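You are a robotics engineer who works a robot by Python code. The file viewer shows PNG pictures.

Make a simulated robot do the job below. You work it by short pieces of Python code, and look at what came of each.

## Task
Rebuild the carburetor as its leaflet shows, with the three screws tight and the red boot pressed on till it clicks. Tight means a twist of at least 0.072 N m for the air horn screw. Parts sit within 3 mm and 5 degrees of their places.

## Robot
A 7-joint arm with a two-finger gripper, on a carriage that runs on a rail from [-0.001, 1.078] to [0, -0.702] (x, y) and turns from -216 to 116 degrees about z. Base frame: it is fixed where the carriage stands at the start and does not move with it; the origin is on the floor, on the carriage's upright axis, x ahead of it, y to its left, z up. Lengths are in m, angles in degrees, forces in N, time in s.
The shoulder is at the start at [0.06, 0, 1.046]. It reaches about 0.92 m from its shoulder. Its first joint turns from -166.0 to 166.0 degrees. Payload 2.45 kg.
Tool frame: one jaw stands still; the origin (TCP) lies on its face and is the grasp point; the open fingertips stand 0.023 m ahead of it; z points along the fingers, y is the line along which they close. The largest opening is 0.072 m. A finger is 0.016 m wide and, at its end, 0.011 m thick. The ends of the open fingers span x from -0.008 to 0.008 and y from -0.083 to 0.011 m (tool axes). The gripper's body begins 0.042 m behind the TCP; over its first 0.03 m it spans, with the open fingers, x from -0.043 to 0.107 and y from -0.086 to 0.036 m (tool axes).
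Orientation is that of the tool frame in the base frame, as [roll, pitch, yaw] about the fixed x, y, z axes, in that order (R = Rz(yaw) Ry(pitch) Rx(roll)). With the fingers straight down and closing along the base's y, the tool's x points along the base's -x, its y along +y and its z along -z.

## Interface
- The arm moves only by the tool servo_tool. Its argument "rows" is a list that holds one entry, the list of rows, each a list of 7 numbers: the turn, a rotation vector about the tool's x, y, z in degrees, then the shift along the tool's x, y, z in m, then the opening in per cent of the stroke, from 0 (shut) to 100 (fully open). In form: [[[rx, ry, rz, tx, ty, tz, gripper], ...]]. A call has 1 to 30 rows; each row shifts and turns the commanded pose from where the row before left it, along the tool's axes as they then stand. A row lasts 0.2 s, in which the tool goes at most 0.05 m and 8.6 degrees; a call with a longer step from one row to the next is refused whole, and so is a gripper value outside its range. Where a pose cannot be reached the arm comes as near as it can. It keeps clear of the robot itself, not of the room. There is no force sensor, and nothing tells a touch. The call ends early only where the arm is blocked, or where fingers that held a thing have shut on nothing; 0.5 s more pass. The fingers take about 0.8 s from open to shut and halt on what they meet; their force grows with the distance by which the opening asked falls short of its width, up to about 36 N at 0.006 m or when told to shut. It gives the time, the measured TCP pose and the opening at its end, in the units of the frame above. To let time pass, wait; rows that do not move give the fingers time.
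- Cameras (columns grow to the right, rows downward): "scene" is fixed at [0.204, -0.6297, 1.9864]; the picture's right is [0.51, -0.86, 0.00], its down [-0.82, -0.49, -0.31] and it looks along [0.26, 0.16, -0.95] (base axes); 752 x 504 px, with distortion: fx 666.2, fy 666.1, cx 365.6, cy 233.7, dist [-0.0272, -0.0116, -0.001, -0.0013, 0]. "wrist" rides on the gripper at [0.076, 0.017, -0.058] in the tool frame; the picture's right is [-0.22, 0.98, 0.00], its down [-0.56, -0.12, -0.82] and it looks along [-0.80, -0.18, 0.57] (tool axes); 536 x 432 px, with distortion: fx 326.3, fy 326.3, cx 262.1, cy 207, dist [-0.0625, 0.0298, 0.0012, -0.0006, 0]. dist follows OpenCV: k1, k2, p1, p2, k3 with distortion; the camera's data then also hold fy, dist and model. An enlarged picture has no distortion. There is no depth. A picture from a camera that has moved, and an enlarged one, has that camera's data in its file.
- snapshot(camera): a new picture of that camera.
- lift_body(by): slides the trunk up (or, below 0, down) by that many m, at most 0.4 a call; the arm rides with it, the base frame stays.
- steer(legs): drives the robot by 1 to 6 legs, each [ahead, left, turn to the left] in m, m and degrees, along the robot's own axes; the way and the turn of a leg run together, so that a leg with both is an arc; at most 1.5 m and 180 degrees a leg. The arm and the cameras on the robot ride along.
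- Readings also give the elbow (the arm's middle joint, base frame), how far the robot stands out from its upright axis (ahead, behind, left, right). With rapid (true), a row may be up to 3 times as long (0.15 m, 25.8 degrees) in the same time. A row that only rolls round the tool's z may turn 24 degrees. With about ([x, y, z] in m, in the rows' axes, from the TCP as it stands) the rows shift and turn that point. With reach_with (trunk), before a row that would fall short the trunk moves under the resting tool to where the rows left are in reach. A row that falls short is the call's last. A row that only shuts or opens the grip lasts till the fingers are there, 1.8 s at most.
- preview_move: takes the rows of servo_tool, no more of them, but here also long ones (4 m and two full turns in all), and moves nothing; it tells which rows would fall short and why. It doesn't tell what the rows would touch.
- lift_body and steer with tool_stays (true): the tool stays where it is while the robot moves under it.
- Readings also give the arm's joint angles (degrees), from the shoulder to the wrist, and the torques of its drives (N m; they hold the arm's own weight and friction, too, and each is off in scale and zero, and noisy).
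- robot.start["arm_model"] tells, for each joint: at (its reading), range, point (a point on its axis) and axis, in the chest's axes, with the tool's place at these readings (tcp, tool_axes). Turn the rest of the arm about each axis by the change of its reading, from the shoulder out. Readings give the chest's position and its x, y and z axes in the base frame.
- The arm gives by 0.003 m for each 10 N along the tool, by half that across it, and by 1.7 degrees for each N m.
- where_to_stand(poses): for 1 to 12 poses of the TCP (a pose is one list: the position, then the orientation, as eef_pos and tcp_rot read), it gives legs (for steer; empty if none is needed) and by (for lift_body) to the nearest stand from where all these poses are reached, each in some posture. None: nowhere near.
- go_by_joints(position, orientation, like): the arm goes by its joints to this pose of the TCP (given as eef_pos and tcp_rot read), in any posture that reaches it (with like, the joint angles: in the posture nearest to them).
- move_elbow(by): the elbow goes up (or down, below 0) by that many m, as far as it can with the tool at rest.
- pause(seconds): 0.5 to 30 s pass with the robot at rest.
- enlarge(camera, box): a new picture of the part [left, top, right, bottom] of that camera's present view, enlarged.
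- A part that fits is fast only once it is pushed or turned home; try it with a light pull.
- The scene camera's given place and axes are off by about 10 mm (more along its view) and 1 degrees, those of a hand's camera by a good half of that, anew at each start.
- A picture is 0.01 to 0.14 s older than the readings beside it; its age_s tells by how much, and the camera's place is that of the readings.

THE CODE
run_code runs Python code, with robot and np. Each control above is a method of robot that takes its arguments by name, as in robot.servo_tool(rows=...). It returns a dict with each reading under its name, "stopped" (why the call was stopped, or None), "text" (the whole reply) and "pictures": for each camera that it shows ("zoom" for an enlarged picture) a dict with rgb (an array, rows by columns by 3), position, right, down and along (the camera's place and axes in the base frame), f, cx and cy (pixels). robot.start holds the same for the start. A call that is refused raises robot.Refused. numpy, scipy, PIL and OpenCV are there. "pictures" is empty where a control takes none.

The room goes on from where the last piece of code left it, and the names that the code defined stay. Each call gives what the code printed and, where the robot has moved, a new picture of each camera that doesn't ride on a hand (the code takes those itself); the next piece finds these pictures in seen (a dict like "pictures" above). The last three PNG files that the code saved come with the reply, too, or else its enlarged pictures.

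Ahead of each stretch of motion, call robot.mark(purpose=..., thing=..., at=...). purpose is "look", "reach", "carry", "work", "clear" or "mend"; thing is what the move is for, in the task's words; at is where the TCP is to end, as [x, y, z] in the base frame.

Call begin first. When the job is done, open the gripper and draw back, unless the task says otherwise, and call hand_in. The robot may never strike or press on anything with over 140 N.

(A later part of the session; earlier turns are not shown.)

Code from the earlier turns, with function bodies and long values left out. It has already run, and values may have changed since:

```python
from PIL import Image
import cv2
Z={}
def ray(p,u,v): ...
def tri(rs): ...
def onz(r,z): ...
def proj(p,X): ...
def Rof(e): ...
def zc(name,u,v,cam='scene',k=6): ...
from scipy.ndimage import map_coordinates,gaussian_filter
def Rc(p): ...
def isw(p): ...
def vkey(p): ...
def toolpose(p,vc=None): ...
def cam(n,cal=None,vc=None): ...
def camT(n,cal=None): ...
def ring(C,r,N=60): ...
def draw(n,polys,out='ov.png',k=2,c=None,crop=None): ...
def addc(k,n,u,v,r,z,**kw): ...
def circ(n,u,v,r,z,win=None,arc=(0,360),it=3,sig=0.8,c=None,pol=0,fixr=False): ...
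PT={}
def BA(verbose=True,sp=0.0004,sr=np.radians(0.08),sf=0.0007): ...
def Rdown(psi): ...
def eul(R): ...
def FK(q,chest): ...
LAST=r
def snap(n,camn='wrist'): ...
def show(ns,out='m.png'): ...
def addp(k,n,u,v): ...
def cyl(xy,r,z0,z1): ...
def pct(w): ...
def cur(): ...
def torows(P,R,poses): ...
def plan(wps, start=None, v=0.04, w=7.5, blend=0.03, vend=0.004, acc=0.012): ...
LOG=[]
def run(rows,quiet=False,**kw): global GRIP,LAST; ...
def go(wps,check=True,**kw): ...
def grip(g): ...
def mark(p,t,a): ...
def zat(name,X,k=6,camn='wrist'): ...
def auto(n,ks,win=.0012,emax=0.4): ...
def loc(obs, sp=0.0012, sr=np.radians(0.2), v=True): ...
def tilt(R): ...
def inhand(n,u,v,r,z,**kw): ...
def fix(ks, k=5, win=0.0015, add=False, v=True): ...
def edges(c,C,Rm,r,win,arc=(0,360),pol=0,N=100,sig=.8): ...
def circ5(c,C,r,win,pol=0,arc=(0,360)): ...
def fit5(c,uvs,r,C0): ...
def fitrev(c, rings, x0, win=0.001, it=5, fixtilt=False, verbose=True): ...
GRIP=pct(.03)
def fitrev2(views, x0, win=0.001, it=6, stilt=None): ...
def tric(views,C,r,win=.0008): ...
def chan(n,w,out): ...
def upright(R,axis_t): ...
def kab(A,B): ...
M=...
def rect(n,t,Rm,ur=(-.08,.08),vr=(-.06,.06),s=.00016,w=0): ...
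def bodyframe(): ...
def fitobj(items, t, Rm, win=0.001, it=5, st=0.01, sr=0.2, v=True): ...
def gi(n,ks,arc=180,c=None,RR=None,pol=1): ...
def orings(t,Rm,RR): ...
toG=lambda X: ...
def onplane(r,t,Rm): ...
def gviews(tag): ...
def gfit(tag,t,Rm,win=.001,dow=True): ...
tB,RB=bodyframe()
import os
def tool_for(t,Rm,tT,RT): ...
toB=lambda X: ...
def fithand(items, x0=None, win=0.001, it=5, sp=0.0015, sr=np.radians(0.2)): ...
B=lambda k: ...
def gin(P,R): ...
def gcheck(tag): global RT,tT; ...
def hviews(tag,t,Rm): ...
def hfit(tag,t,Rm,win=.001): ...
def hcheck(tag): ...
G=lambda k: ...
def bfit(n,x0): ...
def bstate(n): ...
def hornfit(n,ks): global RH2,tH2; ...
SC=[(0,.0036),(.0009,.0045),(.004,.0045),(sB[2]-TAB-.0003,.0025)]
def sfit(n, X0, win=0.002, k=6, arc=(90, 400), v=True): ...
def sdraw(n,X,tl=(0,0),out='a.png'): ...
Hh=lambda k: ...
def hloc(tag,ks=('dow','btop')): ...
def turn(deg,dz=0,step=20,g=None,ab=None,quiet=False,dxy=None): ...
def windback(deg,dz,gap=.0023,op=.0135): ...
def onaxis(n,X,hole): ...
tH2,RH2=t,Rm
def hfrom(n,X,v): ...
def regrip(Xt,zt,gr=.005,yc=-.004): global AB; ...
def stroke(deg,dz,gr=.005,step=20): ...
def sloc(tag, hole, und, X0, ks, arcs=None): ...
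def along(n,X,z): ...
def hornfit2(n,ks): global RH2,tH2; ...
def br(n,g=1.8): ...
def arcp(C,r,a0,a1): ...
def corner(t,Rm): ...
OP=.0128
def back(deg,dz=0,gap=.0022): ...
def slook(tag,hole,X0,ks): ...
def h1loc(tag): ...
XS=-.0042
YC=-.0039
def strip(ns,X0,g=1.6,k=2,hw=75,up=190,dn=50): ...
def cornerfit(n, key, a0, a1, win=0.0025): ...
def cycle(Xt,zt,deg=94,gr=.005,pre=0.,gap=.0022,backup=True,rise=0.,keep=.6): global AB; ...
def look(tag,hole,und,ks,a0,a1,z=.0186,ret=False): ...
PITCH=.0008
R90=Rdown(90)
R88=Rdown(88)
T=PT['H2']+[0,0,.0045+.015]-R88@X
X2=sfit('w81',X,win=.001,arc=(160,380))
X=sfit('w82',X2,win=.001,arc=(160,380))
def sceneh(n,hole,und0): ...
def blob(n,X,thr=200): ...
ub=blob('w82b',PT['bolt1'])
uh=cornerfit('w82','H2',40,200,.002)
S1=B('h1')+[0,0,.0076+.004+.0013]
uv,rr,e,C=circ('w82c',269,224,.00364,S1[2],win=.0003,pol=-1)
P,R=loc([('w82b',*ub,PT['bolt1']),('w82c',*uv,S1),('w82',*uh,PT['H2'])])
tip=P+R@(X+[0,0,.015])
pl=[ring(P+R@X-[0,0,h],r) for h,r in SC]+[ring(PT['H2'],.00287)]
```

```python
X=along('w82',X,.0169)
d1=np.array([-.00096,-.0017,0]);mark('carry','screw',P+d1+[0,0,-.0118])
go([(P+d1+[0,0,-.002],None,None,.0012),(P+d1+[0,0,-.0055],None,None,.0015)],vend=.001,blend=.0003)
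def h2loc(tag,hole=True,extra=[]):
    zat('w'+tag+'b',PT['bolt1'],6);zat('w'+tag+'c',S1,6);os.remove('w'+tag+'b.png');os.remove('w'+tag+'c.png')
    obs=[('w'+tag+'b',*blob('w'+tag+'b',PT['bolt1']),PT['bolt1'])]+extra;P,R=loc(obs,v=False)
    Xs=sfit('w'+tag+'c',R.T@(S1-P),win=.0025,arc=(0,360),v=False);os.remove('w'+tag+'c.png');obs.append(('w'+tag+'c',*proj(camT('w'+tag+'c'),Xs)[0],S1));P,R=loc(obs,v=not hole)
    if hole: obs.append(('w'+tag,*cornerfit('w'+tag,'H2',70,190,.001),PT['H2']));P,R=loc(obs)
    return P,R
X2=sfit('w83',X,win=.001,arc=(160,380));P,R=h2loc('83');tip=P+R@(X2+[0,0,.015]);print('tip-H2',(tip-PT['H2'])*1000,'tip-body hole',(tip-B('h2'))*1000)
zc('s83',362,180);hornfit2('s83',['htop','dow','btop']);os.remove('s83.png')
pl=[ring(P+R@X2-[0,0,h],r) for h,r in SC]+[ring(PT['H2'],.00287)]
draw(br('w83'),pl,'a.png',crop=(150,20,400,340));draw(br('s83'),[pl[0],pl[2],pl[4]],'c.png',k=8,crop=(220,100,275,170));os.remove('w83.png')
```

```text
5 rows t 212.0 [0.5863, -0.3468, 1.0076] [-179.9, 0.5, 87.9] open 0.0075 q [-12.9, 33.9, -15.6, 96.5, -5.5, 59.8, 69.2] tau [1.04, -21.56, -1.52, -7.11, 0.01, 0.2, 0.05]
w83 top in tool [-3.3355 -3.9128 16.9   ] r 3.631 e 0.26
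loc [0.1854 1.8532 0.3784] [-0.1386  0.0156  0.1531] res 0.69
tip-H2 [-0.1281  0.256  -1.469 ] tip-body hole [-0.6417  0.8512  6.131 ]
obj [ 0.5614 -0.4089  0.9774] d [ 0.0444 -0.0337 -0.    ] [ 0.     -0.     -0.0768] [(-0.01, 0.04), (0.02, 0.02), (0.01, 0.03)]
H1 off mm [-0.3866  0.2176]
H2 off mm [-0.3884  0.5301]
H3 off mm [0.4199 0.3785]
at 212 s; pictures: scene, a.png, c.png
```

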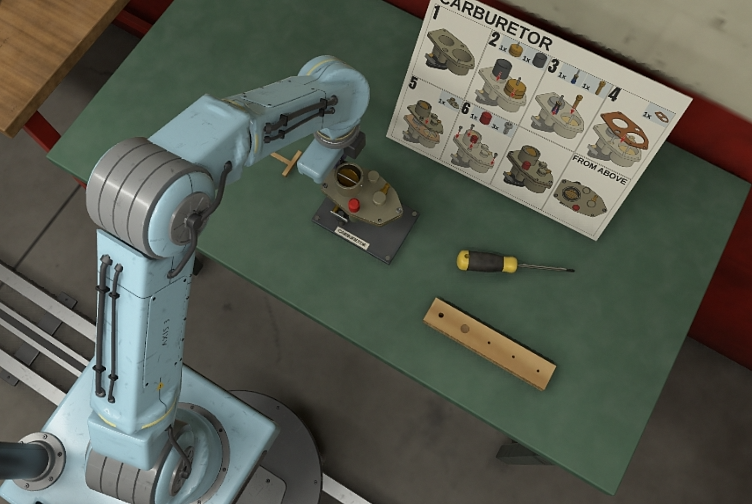

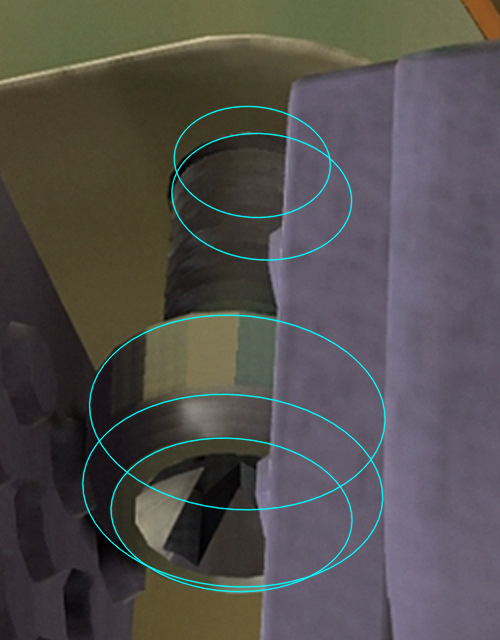

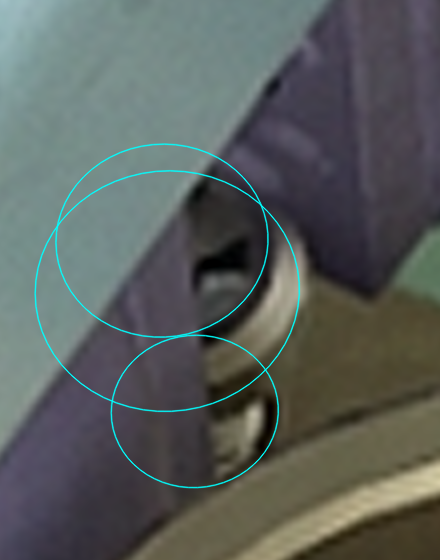

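```python
T=P+[.0005,-.00065,-.0064];mark('carry','screw',T)
go([(T+[0,0,.004],None,None,.0015),(T,None,None,.0015)],vend=.001,blend=.0003)
X2=sfit('w84',X,win=.001,arc=(160,380));P,R=h2loc('84');e=P+R@X2-B('h2');print('top-body hole',e*1000,'tips',(P[2]-.023-tH2[2])*1000)
assert np.abs(e[:2]).max()<.001 and e[2]<.016
AB=[float(x) for x in X2];d=R.T@np.array([-e[0]*.7,-e[1]*.7,-np.clip(e[2]-.0147,0,.001)]);mark('work','screw',B('h2')+[0,0,.0146]-Rdown(8)@AB)
run([[0,0,0,*map(float,d),GRIP]]+stroke(80,.0002,gr=.0055,step=16),about=AB)
X3=sfit('w85',X2,win=.0015,arc=(160,380));snap('W85')
back(92,.0012);print(LAST['tcp_rot'])
def look2(tag,und,z=.0186,meas=False):
    n='w'+tag;X=sfit(n,[XS,-.0061,z],win=.003,arc=(160,380),v=False);S=B('h2').copy();S[2]=tH2[2]+und+.004
    P,R=h2loc(tag,False,[(n,*proj(camT(n),X)[0],S)]);Xt=R.T@(S-P)
    print(tag,'top in tool',np.round(Xt*1000,2),'tips %.2f'%((P[2]-.023-tH2[2])*1000),'assumed %.2f'%(und*1000))
    if meas: h2loc(tag);Xt=onaxis(n,X,'h2')
    return Xt
Xt=look2('86',.0031,.018,True);P,R=cur()
draw(br('w86'),[corner(tB,RB),corner(tH2,RH2),ring(PT['H2'],.00287)]+[ring(P+R@Xt-[0,0,h],r) for h,r in SC[:3]],'a.png',crop=(100,0,400,340))
strip(['w84','w85','w86'],[XS,-.005,.0175])
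```

```text
5 rows t 213.3 [0.5883, -0.347, 1.0011] [-179.9, 0.4, 87.9] open 0.0081 q [-12.7, 34.4, -15.5, 96.6, -5.1, 59.0, 69.2] tau [1.34, -22.25, -1.83, -6.83, -0.14, 0.19, 0.01]
w84 top in tool [-3.0115 -3.8566 16.9   ] r 3.589 e 0.20
loc [ 0.4773  1.6149 -0.4245] [-0.1201  0.1087  0.1195] res 0.57
top-body hole [ 0.4575  0.6311 15.4884] tips 1.7495512624917664
6 rows t 214.9 [0.5875, -0.3534, 1.0009] [179.7, 0.0, 7.5] open 0.0081 q [-26.9, 38.9, -38.6, 96.9, 11.2, 63.6, 132.8] tau [0.97, -20.5, -4.27, -5.21, -0.2, 0.29, 0.06]
w85 top in tool [-3.0135 -3.838  16.9   ] r 3.631 e 0.26
[179.9, 0.4, 100.0]
loc [-0.5128  2.0495 -0.1883] [-0.0495  0.0073  0.1141] res 0.66
86 top in tool [-3.56 -4.51 17.1 ] tips 1.20 assumed 3.10
loc [-0.469   2.5481 -0.1594] [-0.0663  0.0152  0.4665] res 1.78
underside over flange 2.81 mm miss [-0.01  0.  ] top in tool [-4.01 -4.67 17.43] tips over flange 1.22
at 217 s; pictures: scene, W85.png, a.png, strip.png
```

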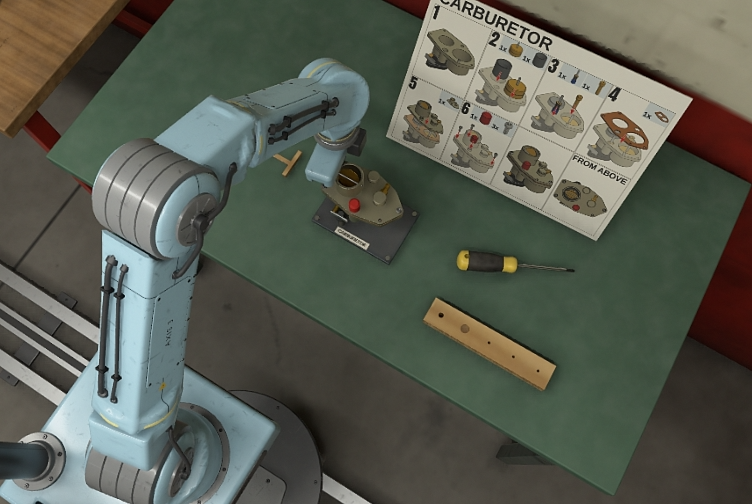

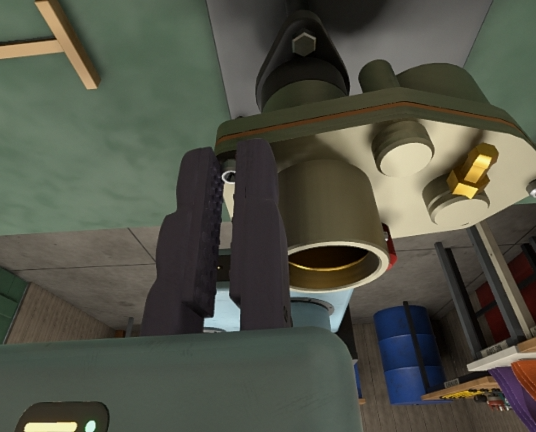

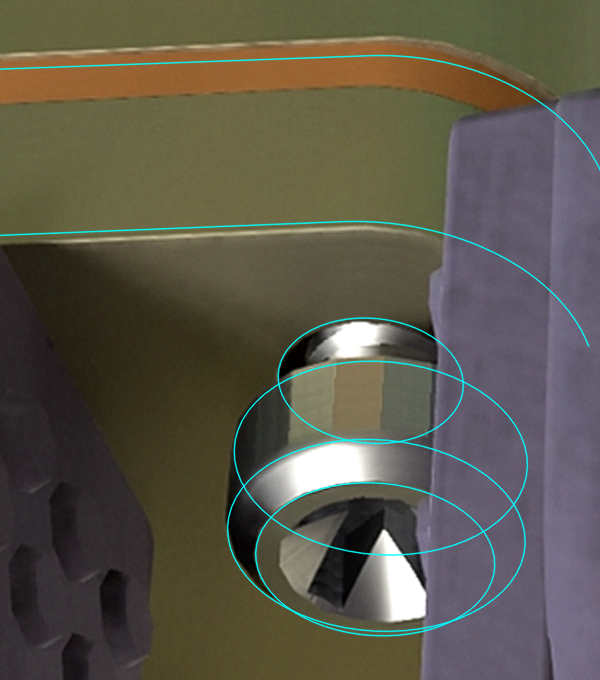

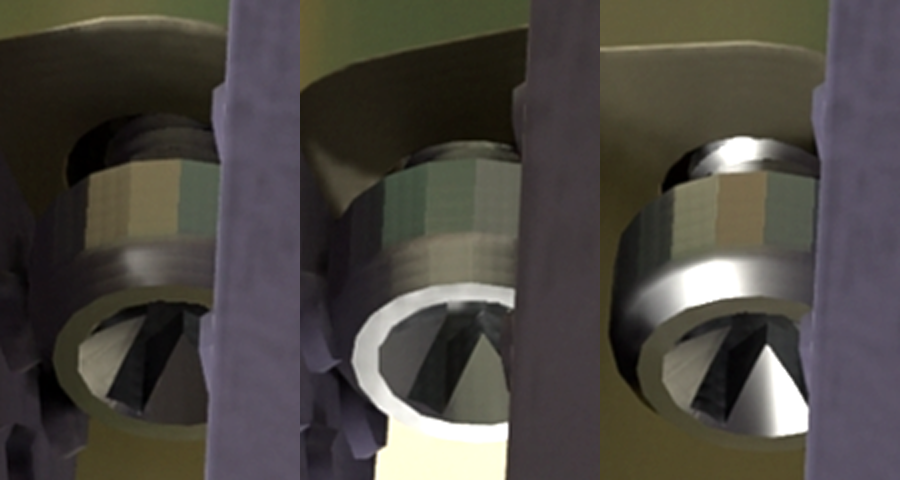

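```python
und=.00278;mark('work','screw',B('h2')+[0,0,.0123]-Rdown(100)@[XS,-.0061,.0188])
for i in range(10):
    cycle(Xt,.0184 if und>.0015 else .0187,rise=.0002 if i<1 else 0);und-=PITCH*94/360
    Xt=look2('87_%d'%i,und)
    if abs(LOG[-2]['joint torques'][6])>.17: break
strip(['w87_%d'%j for j in (0,3,i-2,i-1,i)],[XS,-.0061,.0186])
```

```text
end of stroke tau [1.89, -23.21, -5.78, -8.61, -0.06, -0.42, 0.06] open 0.0079 yaw 5.5
loc [-0.435   1.6737  1.0121] [-0.0583  0.0408  0.3188] res 1.49
87_0 top in tool [-3.69 -5.22 18.86] tips 2.43 assumed 2.57
  end of stroke tau [2.52, -21.19, -5.79, -9.26, -0.12, -0.59, 0.09] open 0.0081 yaw 5.8
loc [0.1918 1.6468 0.0043] [0.0045 0.0068 0.3388] res 1.61
87_1 top in tool [-2.88 -7.09 19.27] tips 2.59 assumed 2.36
  end of stroke tau [1.44, -22.05, -4.42, -7.84, 0.04, -0.23, 0.04] open 0.0079 yaw 5.6
loc [-0.1758  2.0482 -0.6734] [-0.0943 -0.0348  0.4102] res 1.82
87_2 top in tool [-4.79 -5.3  18.02] tips 1.16 assumed 2.15
  end of stroke tau [1.63, -23.42, -5.78, -9.86, 0.23, -0.78, 0.02] open 0.0079 yaw 5.7
loc [-0.4469  2.3181  0.1389] [-0.0717  0.0322  0.3725] res 1.7
87_3 top in tool [-3.27 -5.95 18.54] tips 1.45 assumed 1.94
  end of stroke tau [0.73, -21.59, -4.24, -7.21, -0.1, 0.19, 0.05] open 0.0075 yaw 5.7
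loc [ 0.2048  1.4141 -0.3212] [-0.0512  0.0531  0.3878] res 1.65
87_4 top in tool [-4.48 -5.41 18.55] tips 1.25 assumed 1.74
  end of stroke tau [0.52, -21.77, -4.23, -8.54, 0.36, -0.3, 0.04] open 0.0079 yaw 5.9
loc [1.0239 1.4353 1.2895] [-0.0095  0.0721  0.3339] res 1.64
87_5 top in tool [-4.08 -6.55 18.52] tips 1.05 assumed 1.53
  end of stroke tau [1.38, -22.95, -5.43, -8.7, -0.14, -0.37, 0.08] open 0.008 yaw 5.7
loc [-0.8358  2.2669  0.94  ] [-0.0768  0.1557  0.3535] res 1.57
87_6 top in tool [-3.12 -6.34 18.8 ] tips 1.11 assumed 1.32
  end of stroke tau [-0.06, -20.51, -3.26, -7.77, 0.38, 0.14, 0.08] open 0.0078 yaw 5.4
loc [ 0.7553  1.0805 -0.1774] [0.0038 0.1207 0.3993] res 1.67
87_7 top in tool [-5.28 -6.74 19.05] tips 1.14 assumed 1.11
  end of stroke tau [1.5, -21.88, -5.27, -7.82, -0.05, -0.46, 0.06] open 0.008 yaw 5.1
loc [-0.1204  1.6111  0.6118] [0.0714 0.0444 0.3177] res 1.77
87_8 top in tool [-3.82 -5.72 19.18] tips 1.06 assumed 0.90
  end of stroke tau [1.28, -19.58, -3.78, -6.68, 0.03, -0.16, 0.11] open 0.0082 yaw 5.7
loc [-1.0878  1.5148  0.5504] [-0.0113  0.0751  0.3001] res 1.39
87_9 top in tool [-4.87 -6.34 19.42] tips 1.10 assumed 0.69
at 267 s; pictures: scene, w87_5.png, w87_6.png, strip.png
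```

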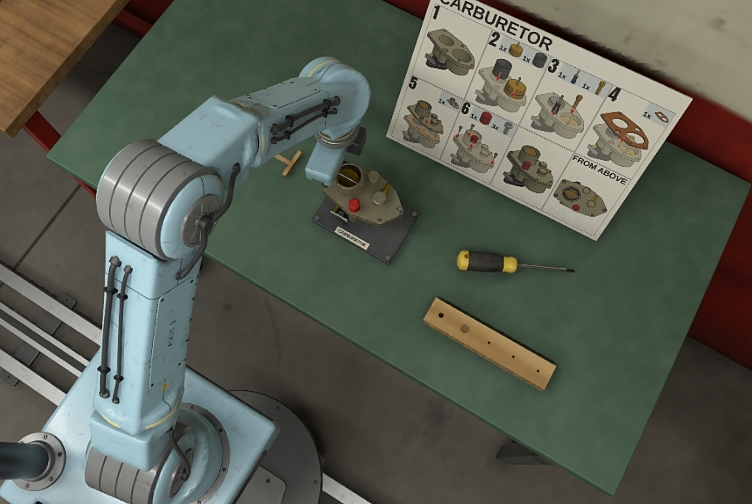

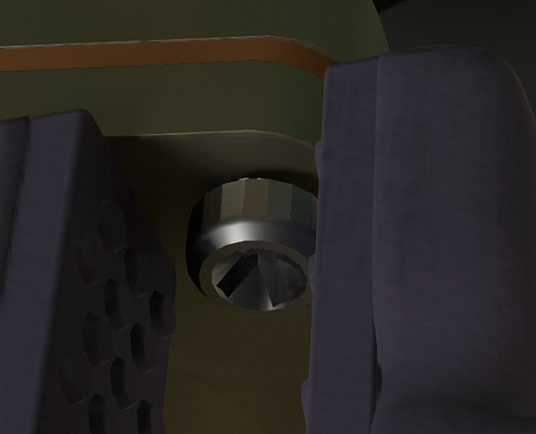

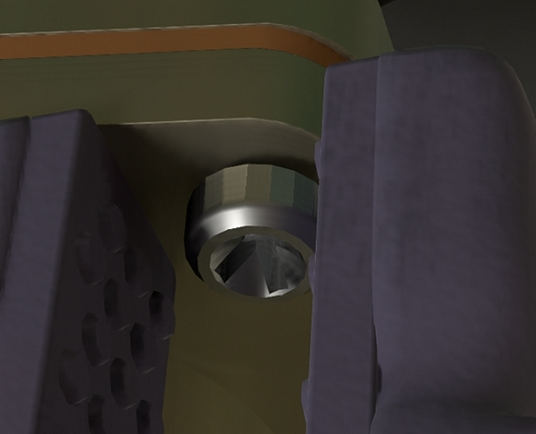

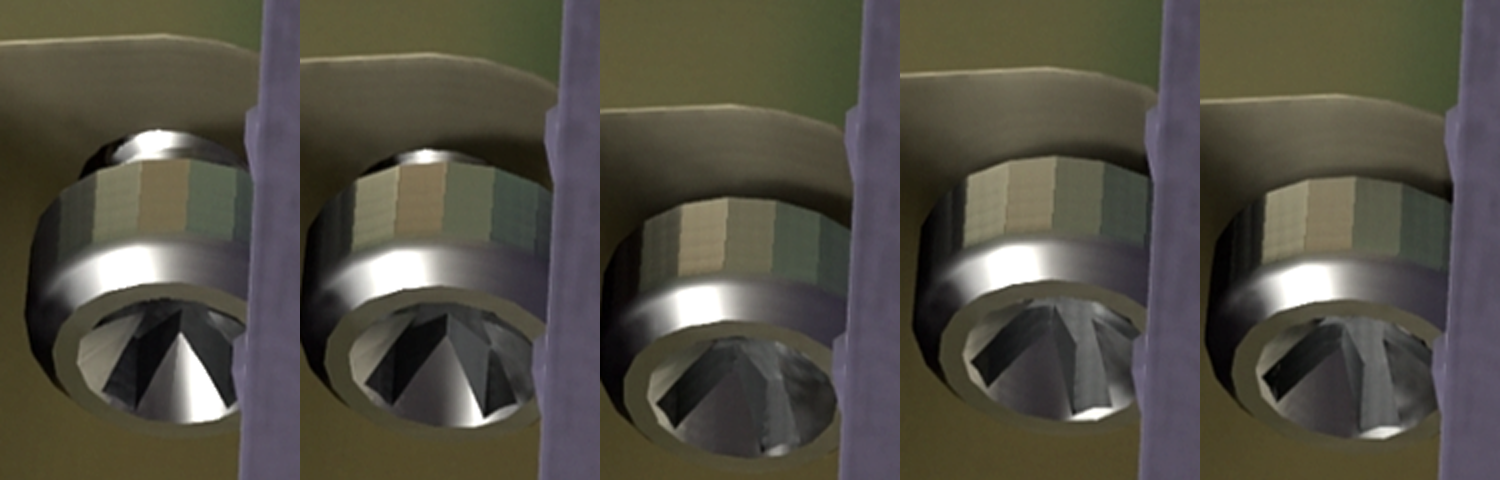

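```python
def recess(n,X):
    # brightness round the recess's far wall
    c=camT(n);a=np.radians(np.arange(100,262,1.));g=c['rgb'].astype(float).mean(2);o=0
    for r,h in [(.0026,.0003),(.0024,.0005),(.0022,.0007)]:
        uv=proj(c,np.array(X)+np.c_[r*np.cos(a),r*np.sin(a),0*a+h]);o=o+map_coordinates(g,[uv[:,1],uv[:,0]],order=1)
    return o/3
def heads(items,g=2.0):
    ims=[]
    for n,X in items:
        U,Vv=np.meshgrid(np.arange(-.005,.005,.00004),np.arange(.005,-.005,-.00004));uv=proj(camT(n),np.array(X)+np.c_[Vv.ravel(),U.ravel(),0*U.ravel()]).reshape(*U.shape,2).astype(np.float32)
        ims.append(np.clip(cv2.remap(Z[n]['rgb'],uv[...,0],uv[...,1],cv2.INTER_CUBIC)*g,0,255).astype(np.uint8))
        if os.path.exists(n+'.png'): os.remove(n+'.png')
    Image.fromarray(np.hstack(ims)).save('heads.png')
HS=[('w87_9',Xt)]
cycle(Xt,.0189,gr=.004,rise=.0001);und-=PITCH*94/360;Xt=look2('88',und);HS.append(('w88',Xt))
cycle(Xt,.0191,gr=.004,backup=False);und-=PITCH*94/360
HS.append(('w89',sfit('w89',AB,win=.0015,arc=(160,380))));heads(HS)
```

```text
end of stroke tau [2.06, -19.81, -4.55, -6.7, -0.23, 0.03, 0.09] open 0.008 yaw 6.1
loc [0.6517 0.5619 0.5004] [-0.0239  0.0103  0.3821] res 1.54
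88 top in tool [-3.67 -5.24 19.62] tips 1.09 assumed 0.48
  end of stroke tau [2.07, -20.33, -4.83, -8.17, 0.02, -0.72, 0.1] open 0.0079 yaw 6.0
w89 top in tool [-3.2648 -3.9283 19.1   ] r 3.576 e 0.22
at 274 s; pictures: scene, heads.png
```

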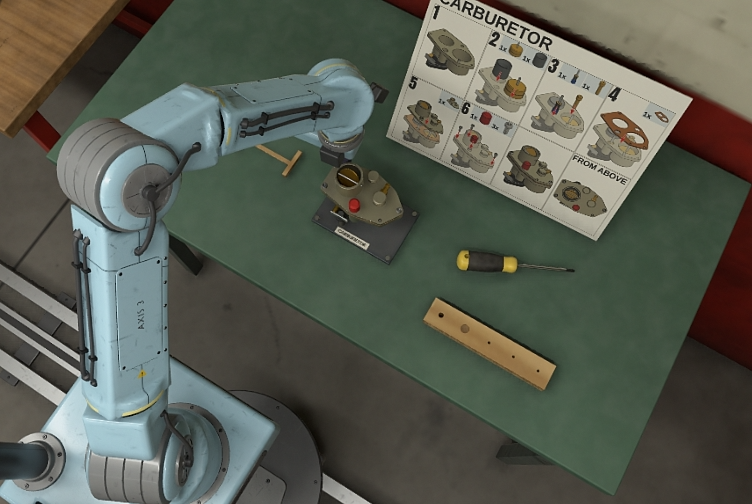

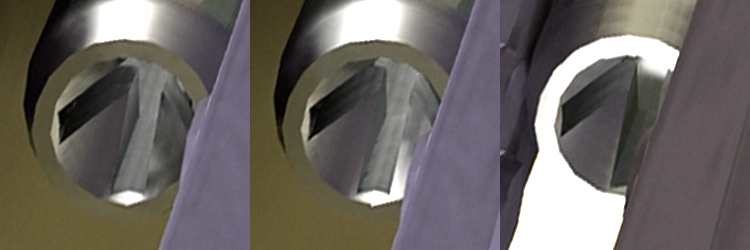

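```python
back(94,.0002);Xt=look2('90',und,.0192);HS=[('w90',Xt)]
cycle(Xt,.0192,gr=.004,backup=False);und-=PITCH*94/360
HS.append(('w91',sfit('w91',AB,win=.0015,arc=(160,380))));heads(HS)
```

```text
loc [-0.2623  1.2099 -0.4547] [0.0211 0.0074 0.2878] res 1.29
90 top in tool [-3.27 -7.34 19.91] tips 1.15 assumed 0.27
  end of stroke tau [1.34, -17.75, -3.4, -5.38, 0.09, -0.27, 0.02] open 0.0077 yaw 6.4
w91 top in tool [-2.8234 -3.8003 19.2   ] r 3.615 e 0.21
at 279 s; pictures: scene, heads.png
```

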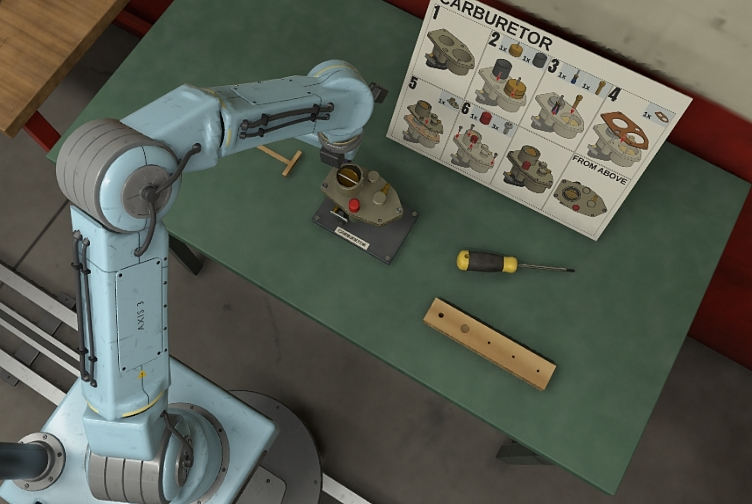

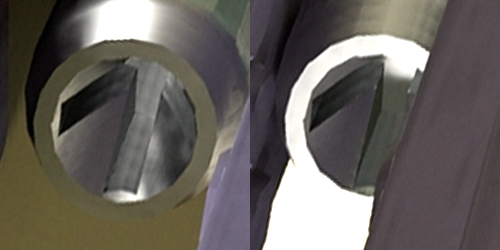

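```python
back(94,.0005);Xt=look2('92',.0002,.0194);HS=[('w92',Xt)]
P,R=cur();draw(br('w92'),[corner(tH2,RH2)]+[ring(P+R@Xt-[0,0,h],r) for h,r in SC[:3]],'a.png',crop=(100,60,400,340))
cycle(Xt,.0194,gr=.004,backup=False)
HS.append(('w93',sfit('w93',AB,win=.0015,arc=(160,380))));heads(HS)
```

```text
loc [ 0.5513  0.7669 -0.0434] [-0.0039  0.0888  0.2845] res 1.17
92 top in tool [-3.41 -5.91 19.91] tips 1.07 assumed 0.20
  end of stroke tau [1.18, -17.27, -2.85, -4.24, 0.0, 0.26, 0.09] open 0.008 yaw 6.0
w93 top in tool [-3.6681 -3.7516 19.4   ] r 3.639 e 0.25
at 283 s; pictures: scene, a.png, heads.png
```

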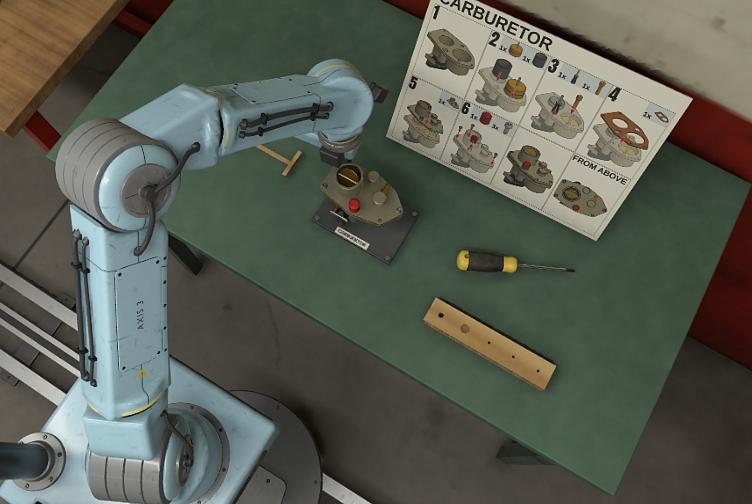

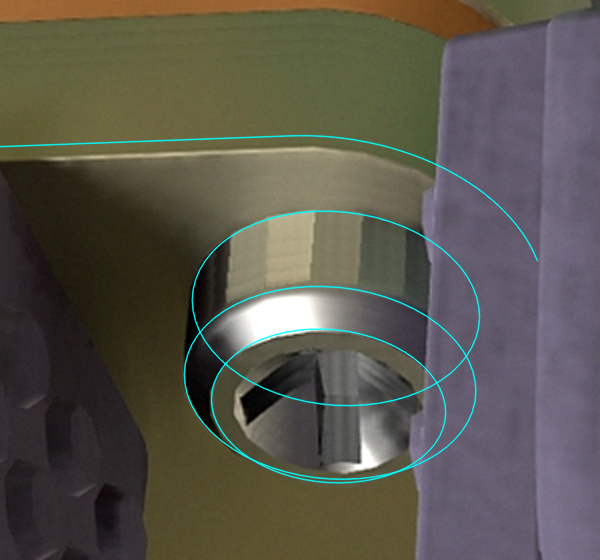

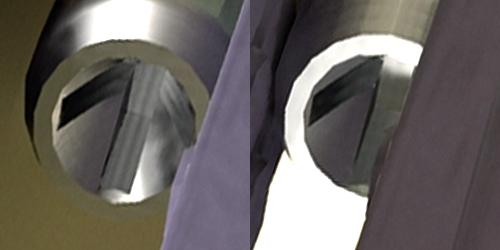

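```python
zc('s93',362,180);hornfit2('s93',['htop','dow','btop']);sceneh('s93','h1',.0012)
zat('l93htop',Hh('htop'),3);zat('l93t',Hh('tdome'),6);S3=B('h3')+[0,0,.0128]
X=HS[-1][1];S=B('h2')+[0,0,.0116];P,R=loc([('w93',*proj(camT('w93'),X)[0],S)])
uv,rr,e,C=circ('l93htop',*proj(cam('l93htop'),Hh('htop'))[0],.01925,Hh('htop')[2],win=.0012,fixr=True,pol=1,arc=(-170,20));print(e,(C-Hh('htop'))*1000)
P,R=loc([('w93',*proj(camT('w93'),X)[0],S),('l93htop',*uv,Hh('htop'))]);print(R.T@(S-P),(P[2]-.023-tH2[2])*1000)
def corner2(t,Rm): return np.vstack([arcp(np.array(M['h2']),.007,180,99),[[-.0016,.0399,0]]])@Rm.T+t
draw(br('w93',2.2),[corner2(tH2,RH2)]+[ring(S-[0,0,h],r) for h,r in SC[:3]],'a.png',crop=(100,20,450,340));os.remove('l93htop.png');os.remove('l93t.png')
Image.fromarray(cv2.resize(np.clip(Z['w93']['rgb'][20:340,100:450]*2.5,0,255).astype(np.uint8),None,fx=2,fy=2,interpolation=cv2.INTER_CUBIC)).save('b.png')
```

```text
obj [ 0.5613 -0.4094  0.9774] d [-0.1504 -0.5075 -0.    ] [0.    0.    0.056] [(-0.03, 0.04), (0.03, 0.03), (-0.01, 0.02)]
H1 off mm [-0.5954 -0.314 ]
H2 off mm [-0.5976  0.0455]
H3 off mm [ 0.3321 -0.1285]
h1 scene: r 4.50 e 0.09 miss [ 0.07 -0.08] underside 1.38
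loc [ 0.5539  0.4774 -0.4979] [ 0.0036 -0.0059 -0.0017] res 0.04
0.4710750147766417 [0.5901 0.585  0.    ]
loc [1.4732 0.1939 0.2887] [ 0.1514 -0.0124  0.1165] res 0.5
[-0.0042 -0.004   0.0199] 0.8949606789496745
at 283 s; pictures: s93.png, a.png, b.png
```

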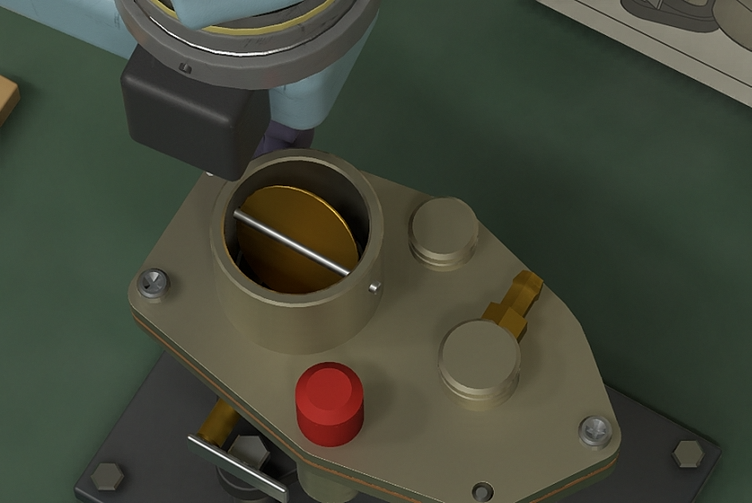

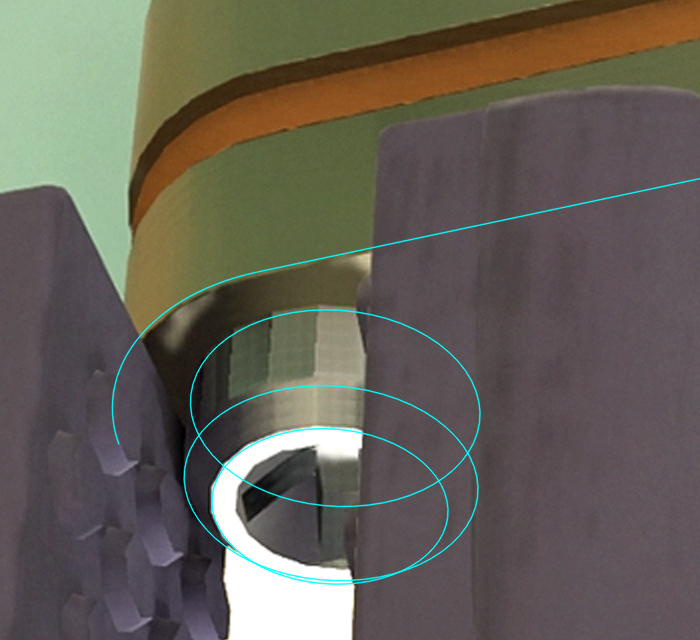

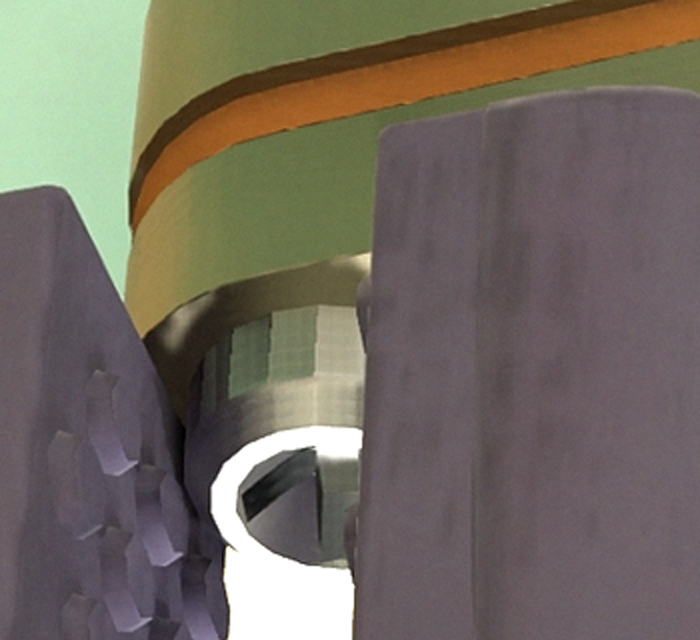

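```python
back(94,.0030);print(LAST['joint torques']);Xt=look2('94',.0000,.0204);HS=[('w94',Xt)]
P,R=cur();draw(br('w94'),[corner(tH2,RH2)]+[ring(P+R@Xt-[0,0,h],r) for h,r in SC[:3]],'a.png',crop=(100,60,400,340))
assert Xt[2]>.0202
cycle(Xt,.0206,gr=.004,backup=False)
HS.append(('w95',sfit('w95',AB,win=.0015,arc=(160,380))));heads(HS)
```

```text
[0.57, -22.29, -1.7, -7.31, -0.16, 0.26, 0.08]
loc [ 0.7496  1.1611 -0.2133] [-0.152   0.0752  0.3195] res 1.23
94 top in tool [-4.37 -6.67 20.38] tips 1.35 assumed 0.00
  end of stroke tau [0.61, -22.32, -3.99, -7.33, 0.0, 0.08, 0.12] open 0.0082 yaw 5.7
w95 top in tool [-3.8302 -4.052  20.6   ] r 3.659 e 0.24
at 288 s; pictures: scene, a.png, heads.png
```

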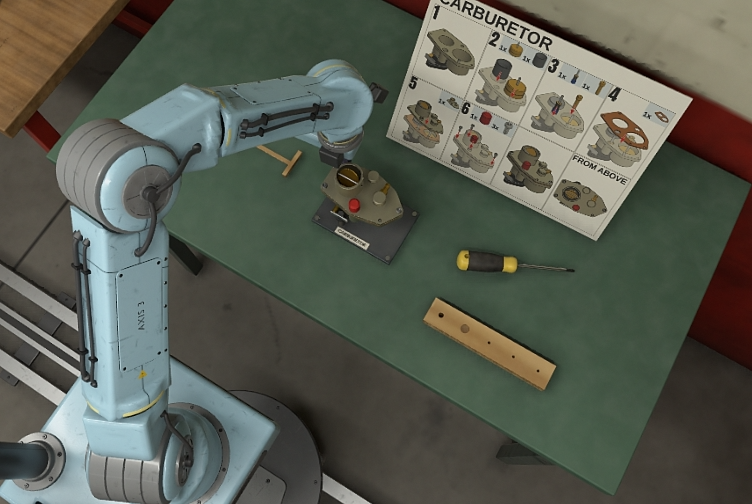

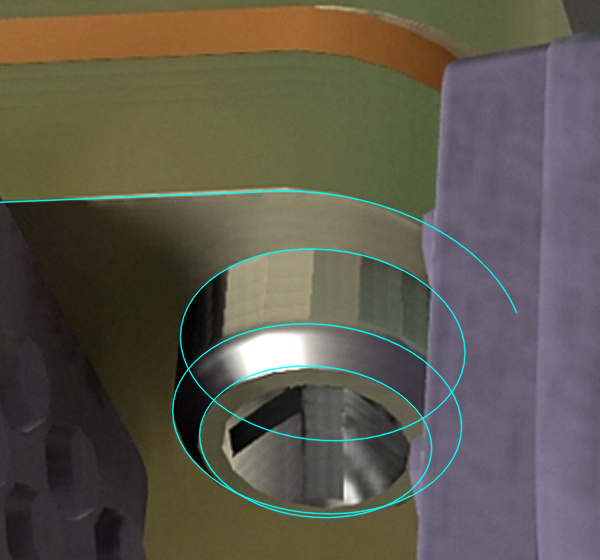

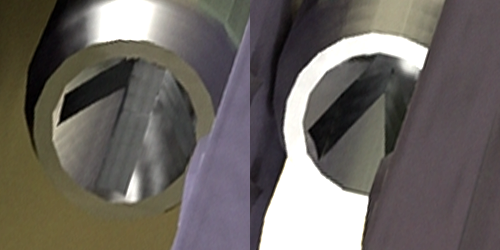

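```python
T7=np.array([l['joint torques'][6] for l in LOG[:60]]);print('j7 free',T7.mean(),T7.std())
mark('work','screw',B('h2')+[0,0,.0116]-Rdown(35)@[XS,YC,.0205])
back(76,.0003);Xt=look2('96',-.0001,.0205);HS=[('w96',Xt)]
def tighten(tag,Xt,steps,zt=.0205,xs=-.0035,gr=0.):
    global AB
    AB=[xs,-.0038,zt];d=np.array(Xt)-AB;assert np.abs(d).max()<.005
    r=run([[0,0,0,*map(float,d),GRIP],[0,0,0,0,0,0,pct(gr)]],about=AB,quiet=True);print('closed',r['opening'],r['joint torques'])
    more(tag,steps)
def more(tag,steps):
    for i,s in enumerate(steps):
        r=run([[0,0,s/2,0,0,0,GRIP]]*2,about=AB,quiet=True);print('turn',s,r['opening'],r['tcp_rot'][2],r['joint torques'])
        n='w%s_%d'%(tag,i);HS.append((n,sfit(n,AB,win=.002,arc=(160,380))))
    heads(HS[-6:])
tighten('96',Xt,[12,12,12])
```

```text
j7 free 0.05166666666666666 0.03120719290306145
loc [ 0.586   2.2145 -0.122 ] [-0.0666  0.1403  0.2318] res 1.06
96 top in tool [-5.23 -5.82 21.69] tips 2.58 assumed -0.10
closed 0.0074 [1.85, -21.35, -1.81, -6.23, -0.21, 0.46, 0.04]
turn 12 0.0074 70.0 [1.65, -21.72, -3.2, -6.57, -0.32, 0.52, 0.13]
w96_0 top in tool [-3.7476 -4.0949 20.5   ] r 3.637 e 0.34
turn 12 0.0074 58.0 [1.75, -22.07, -2.54, -6.76, -0.01, 0.14, 0.04]
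w96_1 top in tool [-3.0592 -4.0296 20.5   ] r 3.630 e 0.33
turn 12 0.0074 45.9 [0.63, -21.45, -3.3, -7.63, -0.14, 0.24, 0.1]
w96_2 top in tool [-3.1004 -3.9912 20.5   ] r 3.667 e 0.30
at 294 s; pictures: scene, heads.png
```

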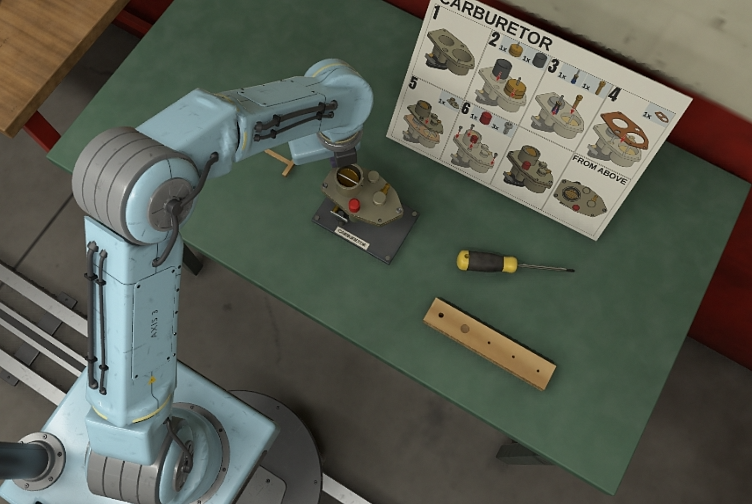

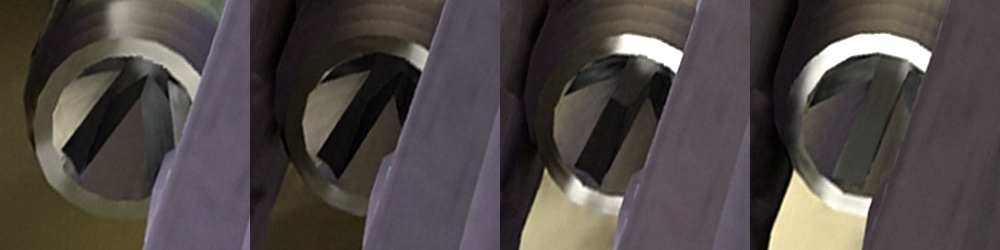

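```python
P,R=cur();mark('work','screw',P);X0=HS[-1][1];PULL=0
for i in range(2):
    r=run([[0,0,0,0,0,-.0018,GRIP]]*2);PULL+=.0036
    X=sfit('w97_%d'%i,X0,win=.002,arc=(160,380))
    if np.linalg.norm(X-X0)>.0006: break
strip(['w96_2']+['w97_%d'%j for j in range(i+1)],X0)
```

```text
2 rows t 294.1 [0.5876, -0.3501, 1.0013] [179.9, 0.2, 45.8] open 0.0074 q [-19.4, 36.0, -26.3, 96.7, 2.9, 60.6, 103.4] tau [0.97, -26.12, -3.44, -9.29, 0.11, 0.11, 0.02]
w97_0 top in tool [-3.1395 -3.9978 20.5   ] r 3.662 e 0.30
2 rows t 294.7 [0.5877, -0.3501, 1.0013] [-179.9, 0.3, 45.7] open 0.0074 q [-19.4, 36.1, -26.3, 96.6, 2.7, 60.9, 103.3] tau [1.33, -31.23, -4.7, -14.61, 0.09, -0.44, 0.02]
w97_1 top in tool [-3.1063 -3.968  20.5   ] r 3.656 e 0.33
at 295 s; pictures: scene, strip.png
```

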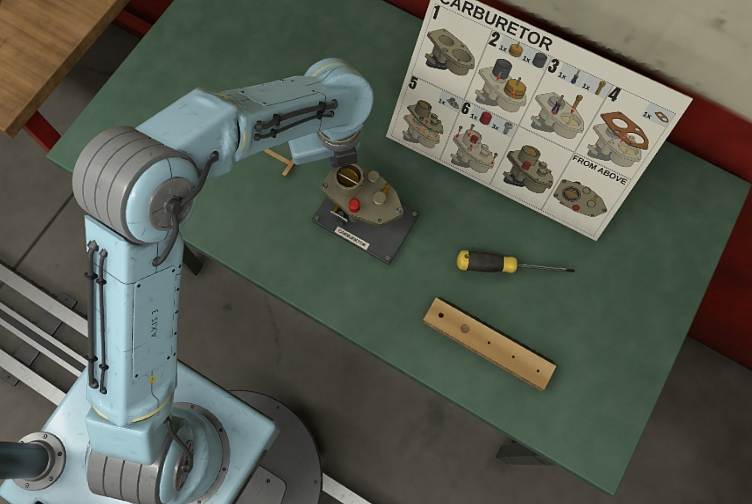

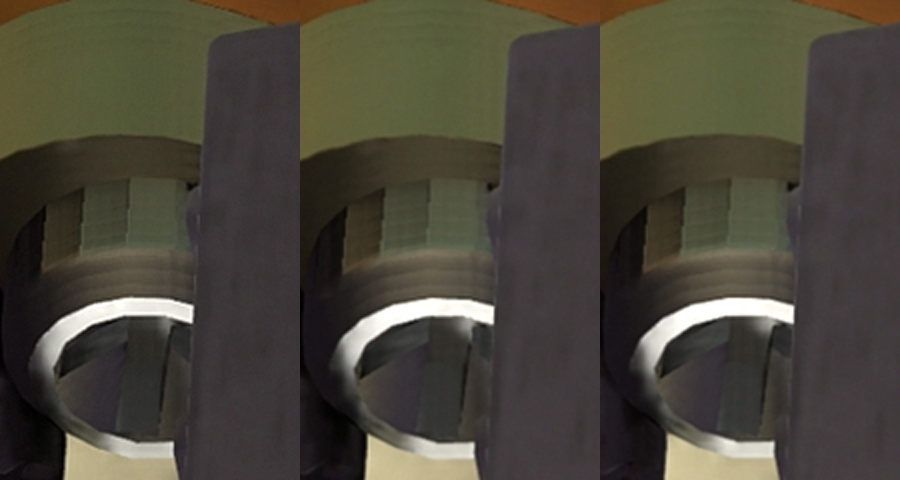

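```python
print(cur(), GRIP, AB, PULL)
```

```text
(array([ 0.5892, -0.3504,  1.0008]), array([[ 0.695 ,  0.719 , -0.0033],
       [ 0.719 , -0.695 , -0.0029],
       [-0.0044, -0.0004, -1.    ]])) 0.0 [-0.0035, -0.0038, 0.0205] 0.0072
at 295 s; pictures: none, as the robot has not moved
```

```python
for k in ['btop','dow','htop']: print(k,Hh(k))
print(LAST['joint angles'],LAST['joint torques'],LAST['opening'])
print([ (j['range']) for j in robot.start['arm_model']['joints']] if 'joints' in robot.start['arm_model'] else robot.start['arm_model'])
for l in LOG[-45:]:
    print(l['time'],l['eef_pos'],l['tcp_rot'],l['opening'],l['joint angles'][-1],l['joint torques'][1])
```

```text
btop [ 0.5304 -0.4097  0.9974]
dow [ 0.5327 -0.4557  0.9774]
htop [ 0.561  -0.3814  1.0107]
[-19.4, 36.1, -26.3, 96.6, 2.7, 60.9, 103.3] [1.33, -31.23, -4.7, -14.61, 0.09, -0.44, 0.02] 0.0074
{'at': [70.29, 6.84, -17.05, 91.08, -28.35, 99.02, -117.86], 'range': [[-164.0, 164.0], [-84.0, 118.0], [-147.0, 147.0], [2.0, 147.0], [-164.0, 164.0], [-164.0, 164.0], [-172.0, 172.0]], 'point': [[0.06, 0.0, -0.1684], [0.06, 0.0, 0.0], [0.0649, -0.0136, 0.1209], [0.078, -0.0835, 0.3986], [0.084, -0.1912, 0.4228], [0.0936, -0.4094, 0.3936], [0.0936, -0.4094, 0.3236]], 'axis': [[0.0, 0.0, -1.0], [0.9414, 0.3372, 0.0], [0.0402, -0.1121, 0.9929], [0.9982, 0.0483, -0.0349], [0.0433, -0.9902, -0.1325], [0.7656, -0.4047, -0.5002], [0.0, 0.0, -1.0]], 'slides': [False, False, False, False, False, False, False], 'tcp': [0.0936, -0.4094, 0.212], 'tool_axes': [[-1.0, 0.0, 0.0], [0.0, 1.0, 0.0], [0.0, 0.0, -1.0]]}
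203.3 [0.39, -0.7959, 0.9069] [180.0, 0.0, 89.6] 0.0188 11.5 -23.91
204.3 [0.3895, -0.7979, 0.8918] [-179.9, -0.1, 90.1] 0.0143 11.1 -24.37
205.0 [0.3892, -0.7986, 0.8918] [-179.9, -0.1, 90.1] 0.0089 11.0 -24.23
205.8 [0.3902, -0.7991, 0.8978] [-179.9, -0.1, 90.1] 0.0075 10.9 -24.29
210.7 [0.5886, -0.3453, 1.0118] [-179.9, 0.4, 87.9] 0.0075 69.2 -21.62
212.0 [0.5863, -0.3468, 1.0076] [-179.9, 0.5, 87.9] 0.0075 69.2 -21.56
213.3 [0.5883, -0.347, 1.0011] [-179.9, 0.4, 87.9] 0.0081 69.2 -22.25
214.9 [0.5875, -0.3534, 1.0009] [179.7, 0.0, 7.5] 0.0081 132.8 -20.5
217.3 [0.5884, -0.3453, 1.0023] [179.9, 0.4, 100.0] 0.0129 58.6 -21.67
219.9 [0.5872, -0.3536, 1.0024] [179.8, 0.2, 5.5] 0.0079 134.6 -23.21
222.3 [0.5892, -0.3462, 1.0019] [180.0, 0.1, 100.1] 0.0131 58.5 -22.21
224.8 [0.5879, -0.3528, 1.0025] [-180.0, 0.0, 5.8] 0.0081 134.1 -21.19
227.3 [0.5907, -0.3461, 1.0038] [-179.9, 0.3, 100.1] 0.0124 58.4 -22.1
229.6 [0.5886, -0.3535, 1.0016] [179.7, 0.2, 5.6] 0.0079 134.9 -22.05
232.0 [0.5894, -0.3456, 1.0015] [179.9, 0.2, 99.8] 0.0128 59.2 -21.77
234.4 [0.5884, -0.3534, 1.0021] [179.9, 0.5, 5.7] 0.0079 135.1 -23.42
237.0 [0.59, -0.3458, 1.002] [-179.9, 0.1, 99.8] 0.0129 59.3 -22.22
239.9 [0.5886, -0.354, 1.0011] [-180.0, 0.0, 5.7] 0.0075 134.9 -21.59
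242.4 [0.5894, -0.3453, 1.0017] [180.0, 0.2, 100.0] 0.0128 59.2 -21.2
244.8 [0.5878, -0.3536, 1.0015] [179.6, 0.3, 5.9] 0.0079 134.8 -21.77
247.2 [0.5894, -0.3463, 1.001] [179.9, 0.0, 100.2] 0.0128 58.8 -22.53
249.7 [0.5882, -0.3541, 1.0013] [179.9, 0.0, 5.7] 0.008 134.6 -22.95
252.1 [0.5913, -0.347, 1.0024] [-180.0, -0.2, 100.0] 0.0128 58.6 -22.12
254.8 [0.588, -0.3528, 1.0019] [179.8, 0.2, 5.4] 0.0078 134.8 -20.51
257.2 [0.5906, -0.3438, 1.0015] [-179.9, 0.2, 100.0] 0.0124 60.2 -22.28
259.7 [0.5881, -0.3541, 1.0019] [179.9, 0.1, 5.1] 0.008 135.6 -21.88
262.3 [0.5886, -0.3458, 1.0016] [-180.0, 0.2, 99.8] 0.013 59.5 -21.55
264.9 [0.5877, -0.354, 1.0021] [180.0, 0.2, 5.7] 0.0082 135.0 -19.58
267.3 [0.5897, -0.3446, 1.0014] [180.0, 0.0, 100.0] 0.0128 59.3 -20.37
269.4 [0.5885, -0.3537, 1.0017] [179.9, 0.1, 6.1] 0.008 134.5 -19.81
271.8 [0.5884, -0.3451, 1.002] [180.0, 0.1, 99.8] 0.0128 59.3 -20.06
274.1 [0.5883, -0.3541, 1.0015] [179.8, 0.4, 6.0] 0.0079 134.8 -20.33
276.5 [0.5914, -0.3465, 1.0017] [180.0, 0.0, 100.2] 0.0134 58.9 -18.59
278.6 [0.5882, -0.3543, 1.0016] [-180.0, 0.0, 6.4] 0.0077 134.4 -17.75
281.0 [0.5896, -0.3462, 1.0012] [-179.8, 0.2, 100.1] 0.0127 59.9 -19.91
283.5 [0.5889, -0.354, 1.0015] [179.8, -0.2, 6.0] 0.008 134.8 -17.27
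285.9 [0.5896, -0.3451, 1.0019] [-179.9, 0.1, 100.2] 0.0128 59.9 -22.29
288.2 [0.5877, -0.3536, 1.0012] [179.7, -0.2, 5.7] 0.0082 135.9 -22.32
290.4 [0.5898, -0.347, 1.0029] [180.0, 0.0, 81.9] 0.0128 74.5 -22.19
291.2 [0.588, -0.3474, 1.0022] [180.0, -0.1, 81.9] 0.0074 74.4 -21.35
292.0 [0.5888, -0.3487, 1.0016] [-179.8, 0.0, 70.0] 0.0074 83.9 -21.72
292.7 [0.5884, -0.3501, 1.0012] [179.9, 0.4, 58.0] 0.0074 93.9 -22.07
293.5 [0.5876, -0.3501, 1.0013] [179.9, 0.1, 45.9] 0.0074 103.3 -21.45
294.1 [0.5876, -0.3501, 1.0013] [179.9, 0.2, 45.8] 0.0074 103.4 -26.12
294.7 [0.5877, -0.3501, 1.0013] [-179.9, 0.3, 45.7] 0.0074 103.3 -31.23
at 295 s; pictures: none, as the robot has not moved
```

```python
P,R=cur()
mark('clear','air horn screw',[P[0],P[1],1.045])
run([[0,0,0,0,0,PULL/2,0],[0,0,0,0,0,PULL/2-.0003,0],[0,0,0,0,0,0,pct(OP)],[0,0,0,0,.0018,-.001,pct(OP)]])
P,R=cur()
S=B('h1').copy();S[2]=tH2[2]+.00125+.004
R1=Rdown(174);P1=S-R1@np.array([XS,-.0061,.0265])
print(P,P1)
mark('reach','air horn screw',P1)
go([(P+[.002,.003,.012],None,None),([.588,-.338,1.046],Rdown(60),None),([.560,-.332,1.050],Rdown(112),None),([P1[0]-.003,P1[1]+.004,1.044],Rdown(168),None),(P1+[-.0005,.0005,.012],R1,None),(P1,R1,None,.006)],w=8.3,blend=.015,vend=.002)
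Xt=look('k0','h1',.00125,['btop','dow'],175,190,.0265)
snap('w0')
```

```text
4 rows t 296.3 [0.5912, -0.3523, 1.0037] [-179.9, 0.3, 45.7] open 0.0124 q [-19.1, 36.3, -26.3, 95.9, 2.6, 61.4, 103.0] tau [0.66, -21.57, -2.66, -7.63, 0.01, 0.23, 0.08]
[ 0.5908 -0.3538  1.0022] [ 0.5337 -0.3429  1.0091]
21 rows t 300.8 [0.5343, -0.3396, 1.0098] [179.7, 0.3, 173.7] open 0.0124 q [1.0, 26.7, 5.1, 108.2, -16.7, 52.3, -1.9] tau [0.91, -19.18, -0.13, -6.96, -0.1, 0.09, 0.1]
k0 top in tool [-3.07 -8.37 26.01] tips 8.26 assumed 1.25 edge dev 0.72 e 0.49
at 301 s; pictures: scene, wk0.png, w0.png
```

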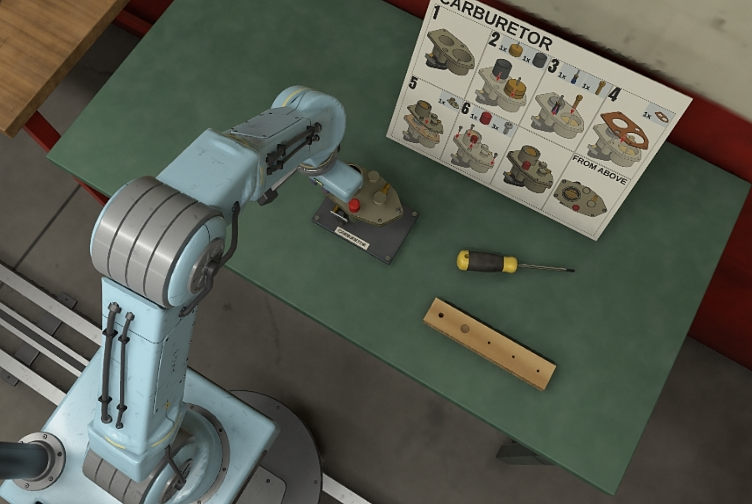

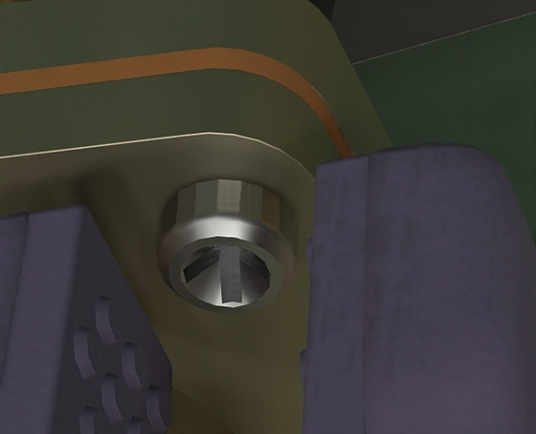

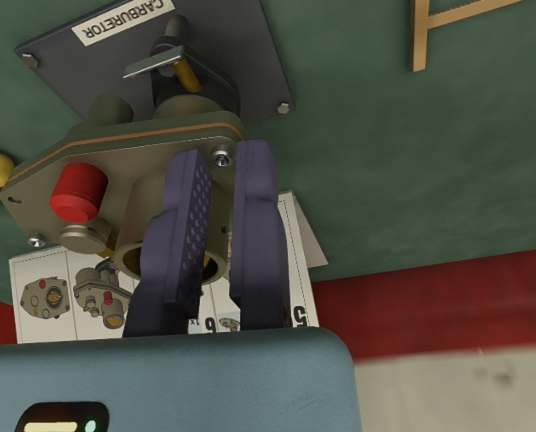

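```python
print(PT['H1'],B('h1'),Hh('h1') if True else '')
```

```text
[ 0.5367 -0.3497  0.9774] [ 0.5373 -0.3494  0.9698] [ 0.5367 -0.3497  0.9774]
at 301 s; pictures: none, as the robot has not moved
```

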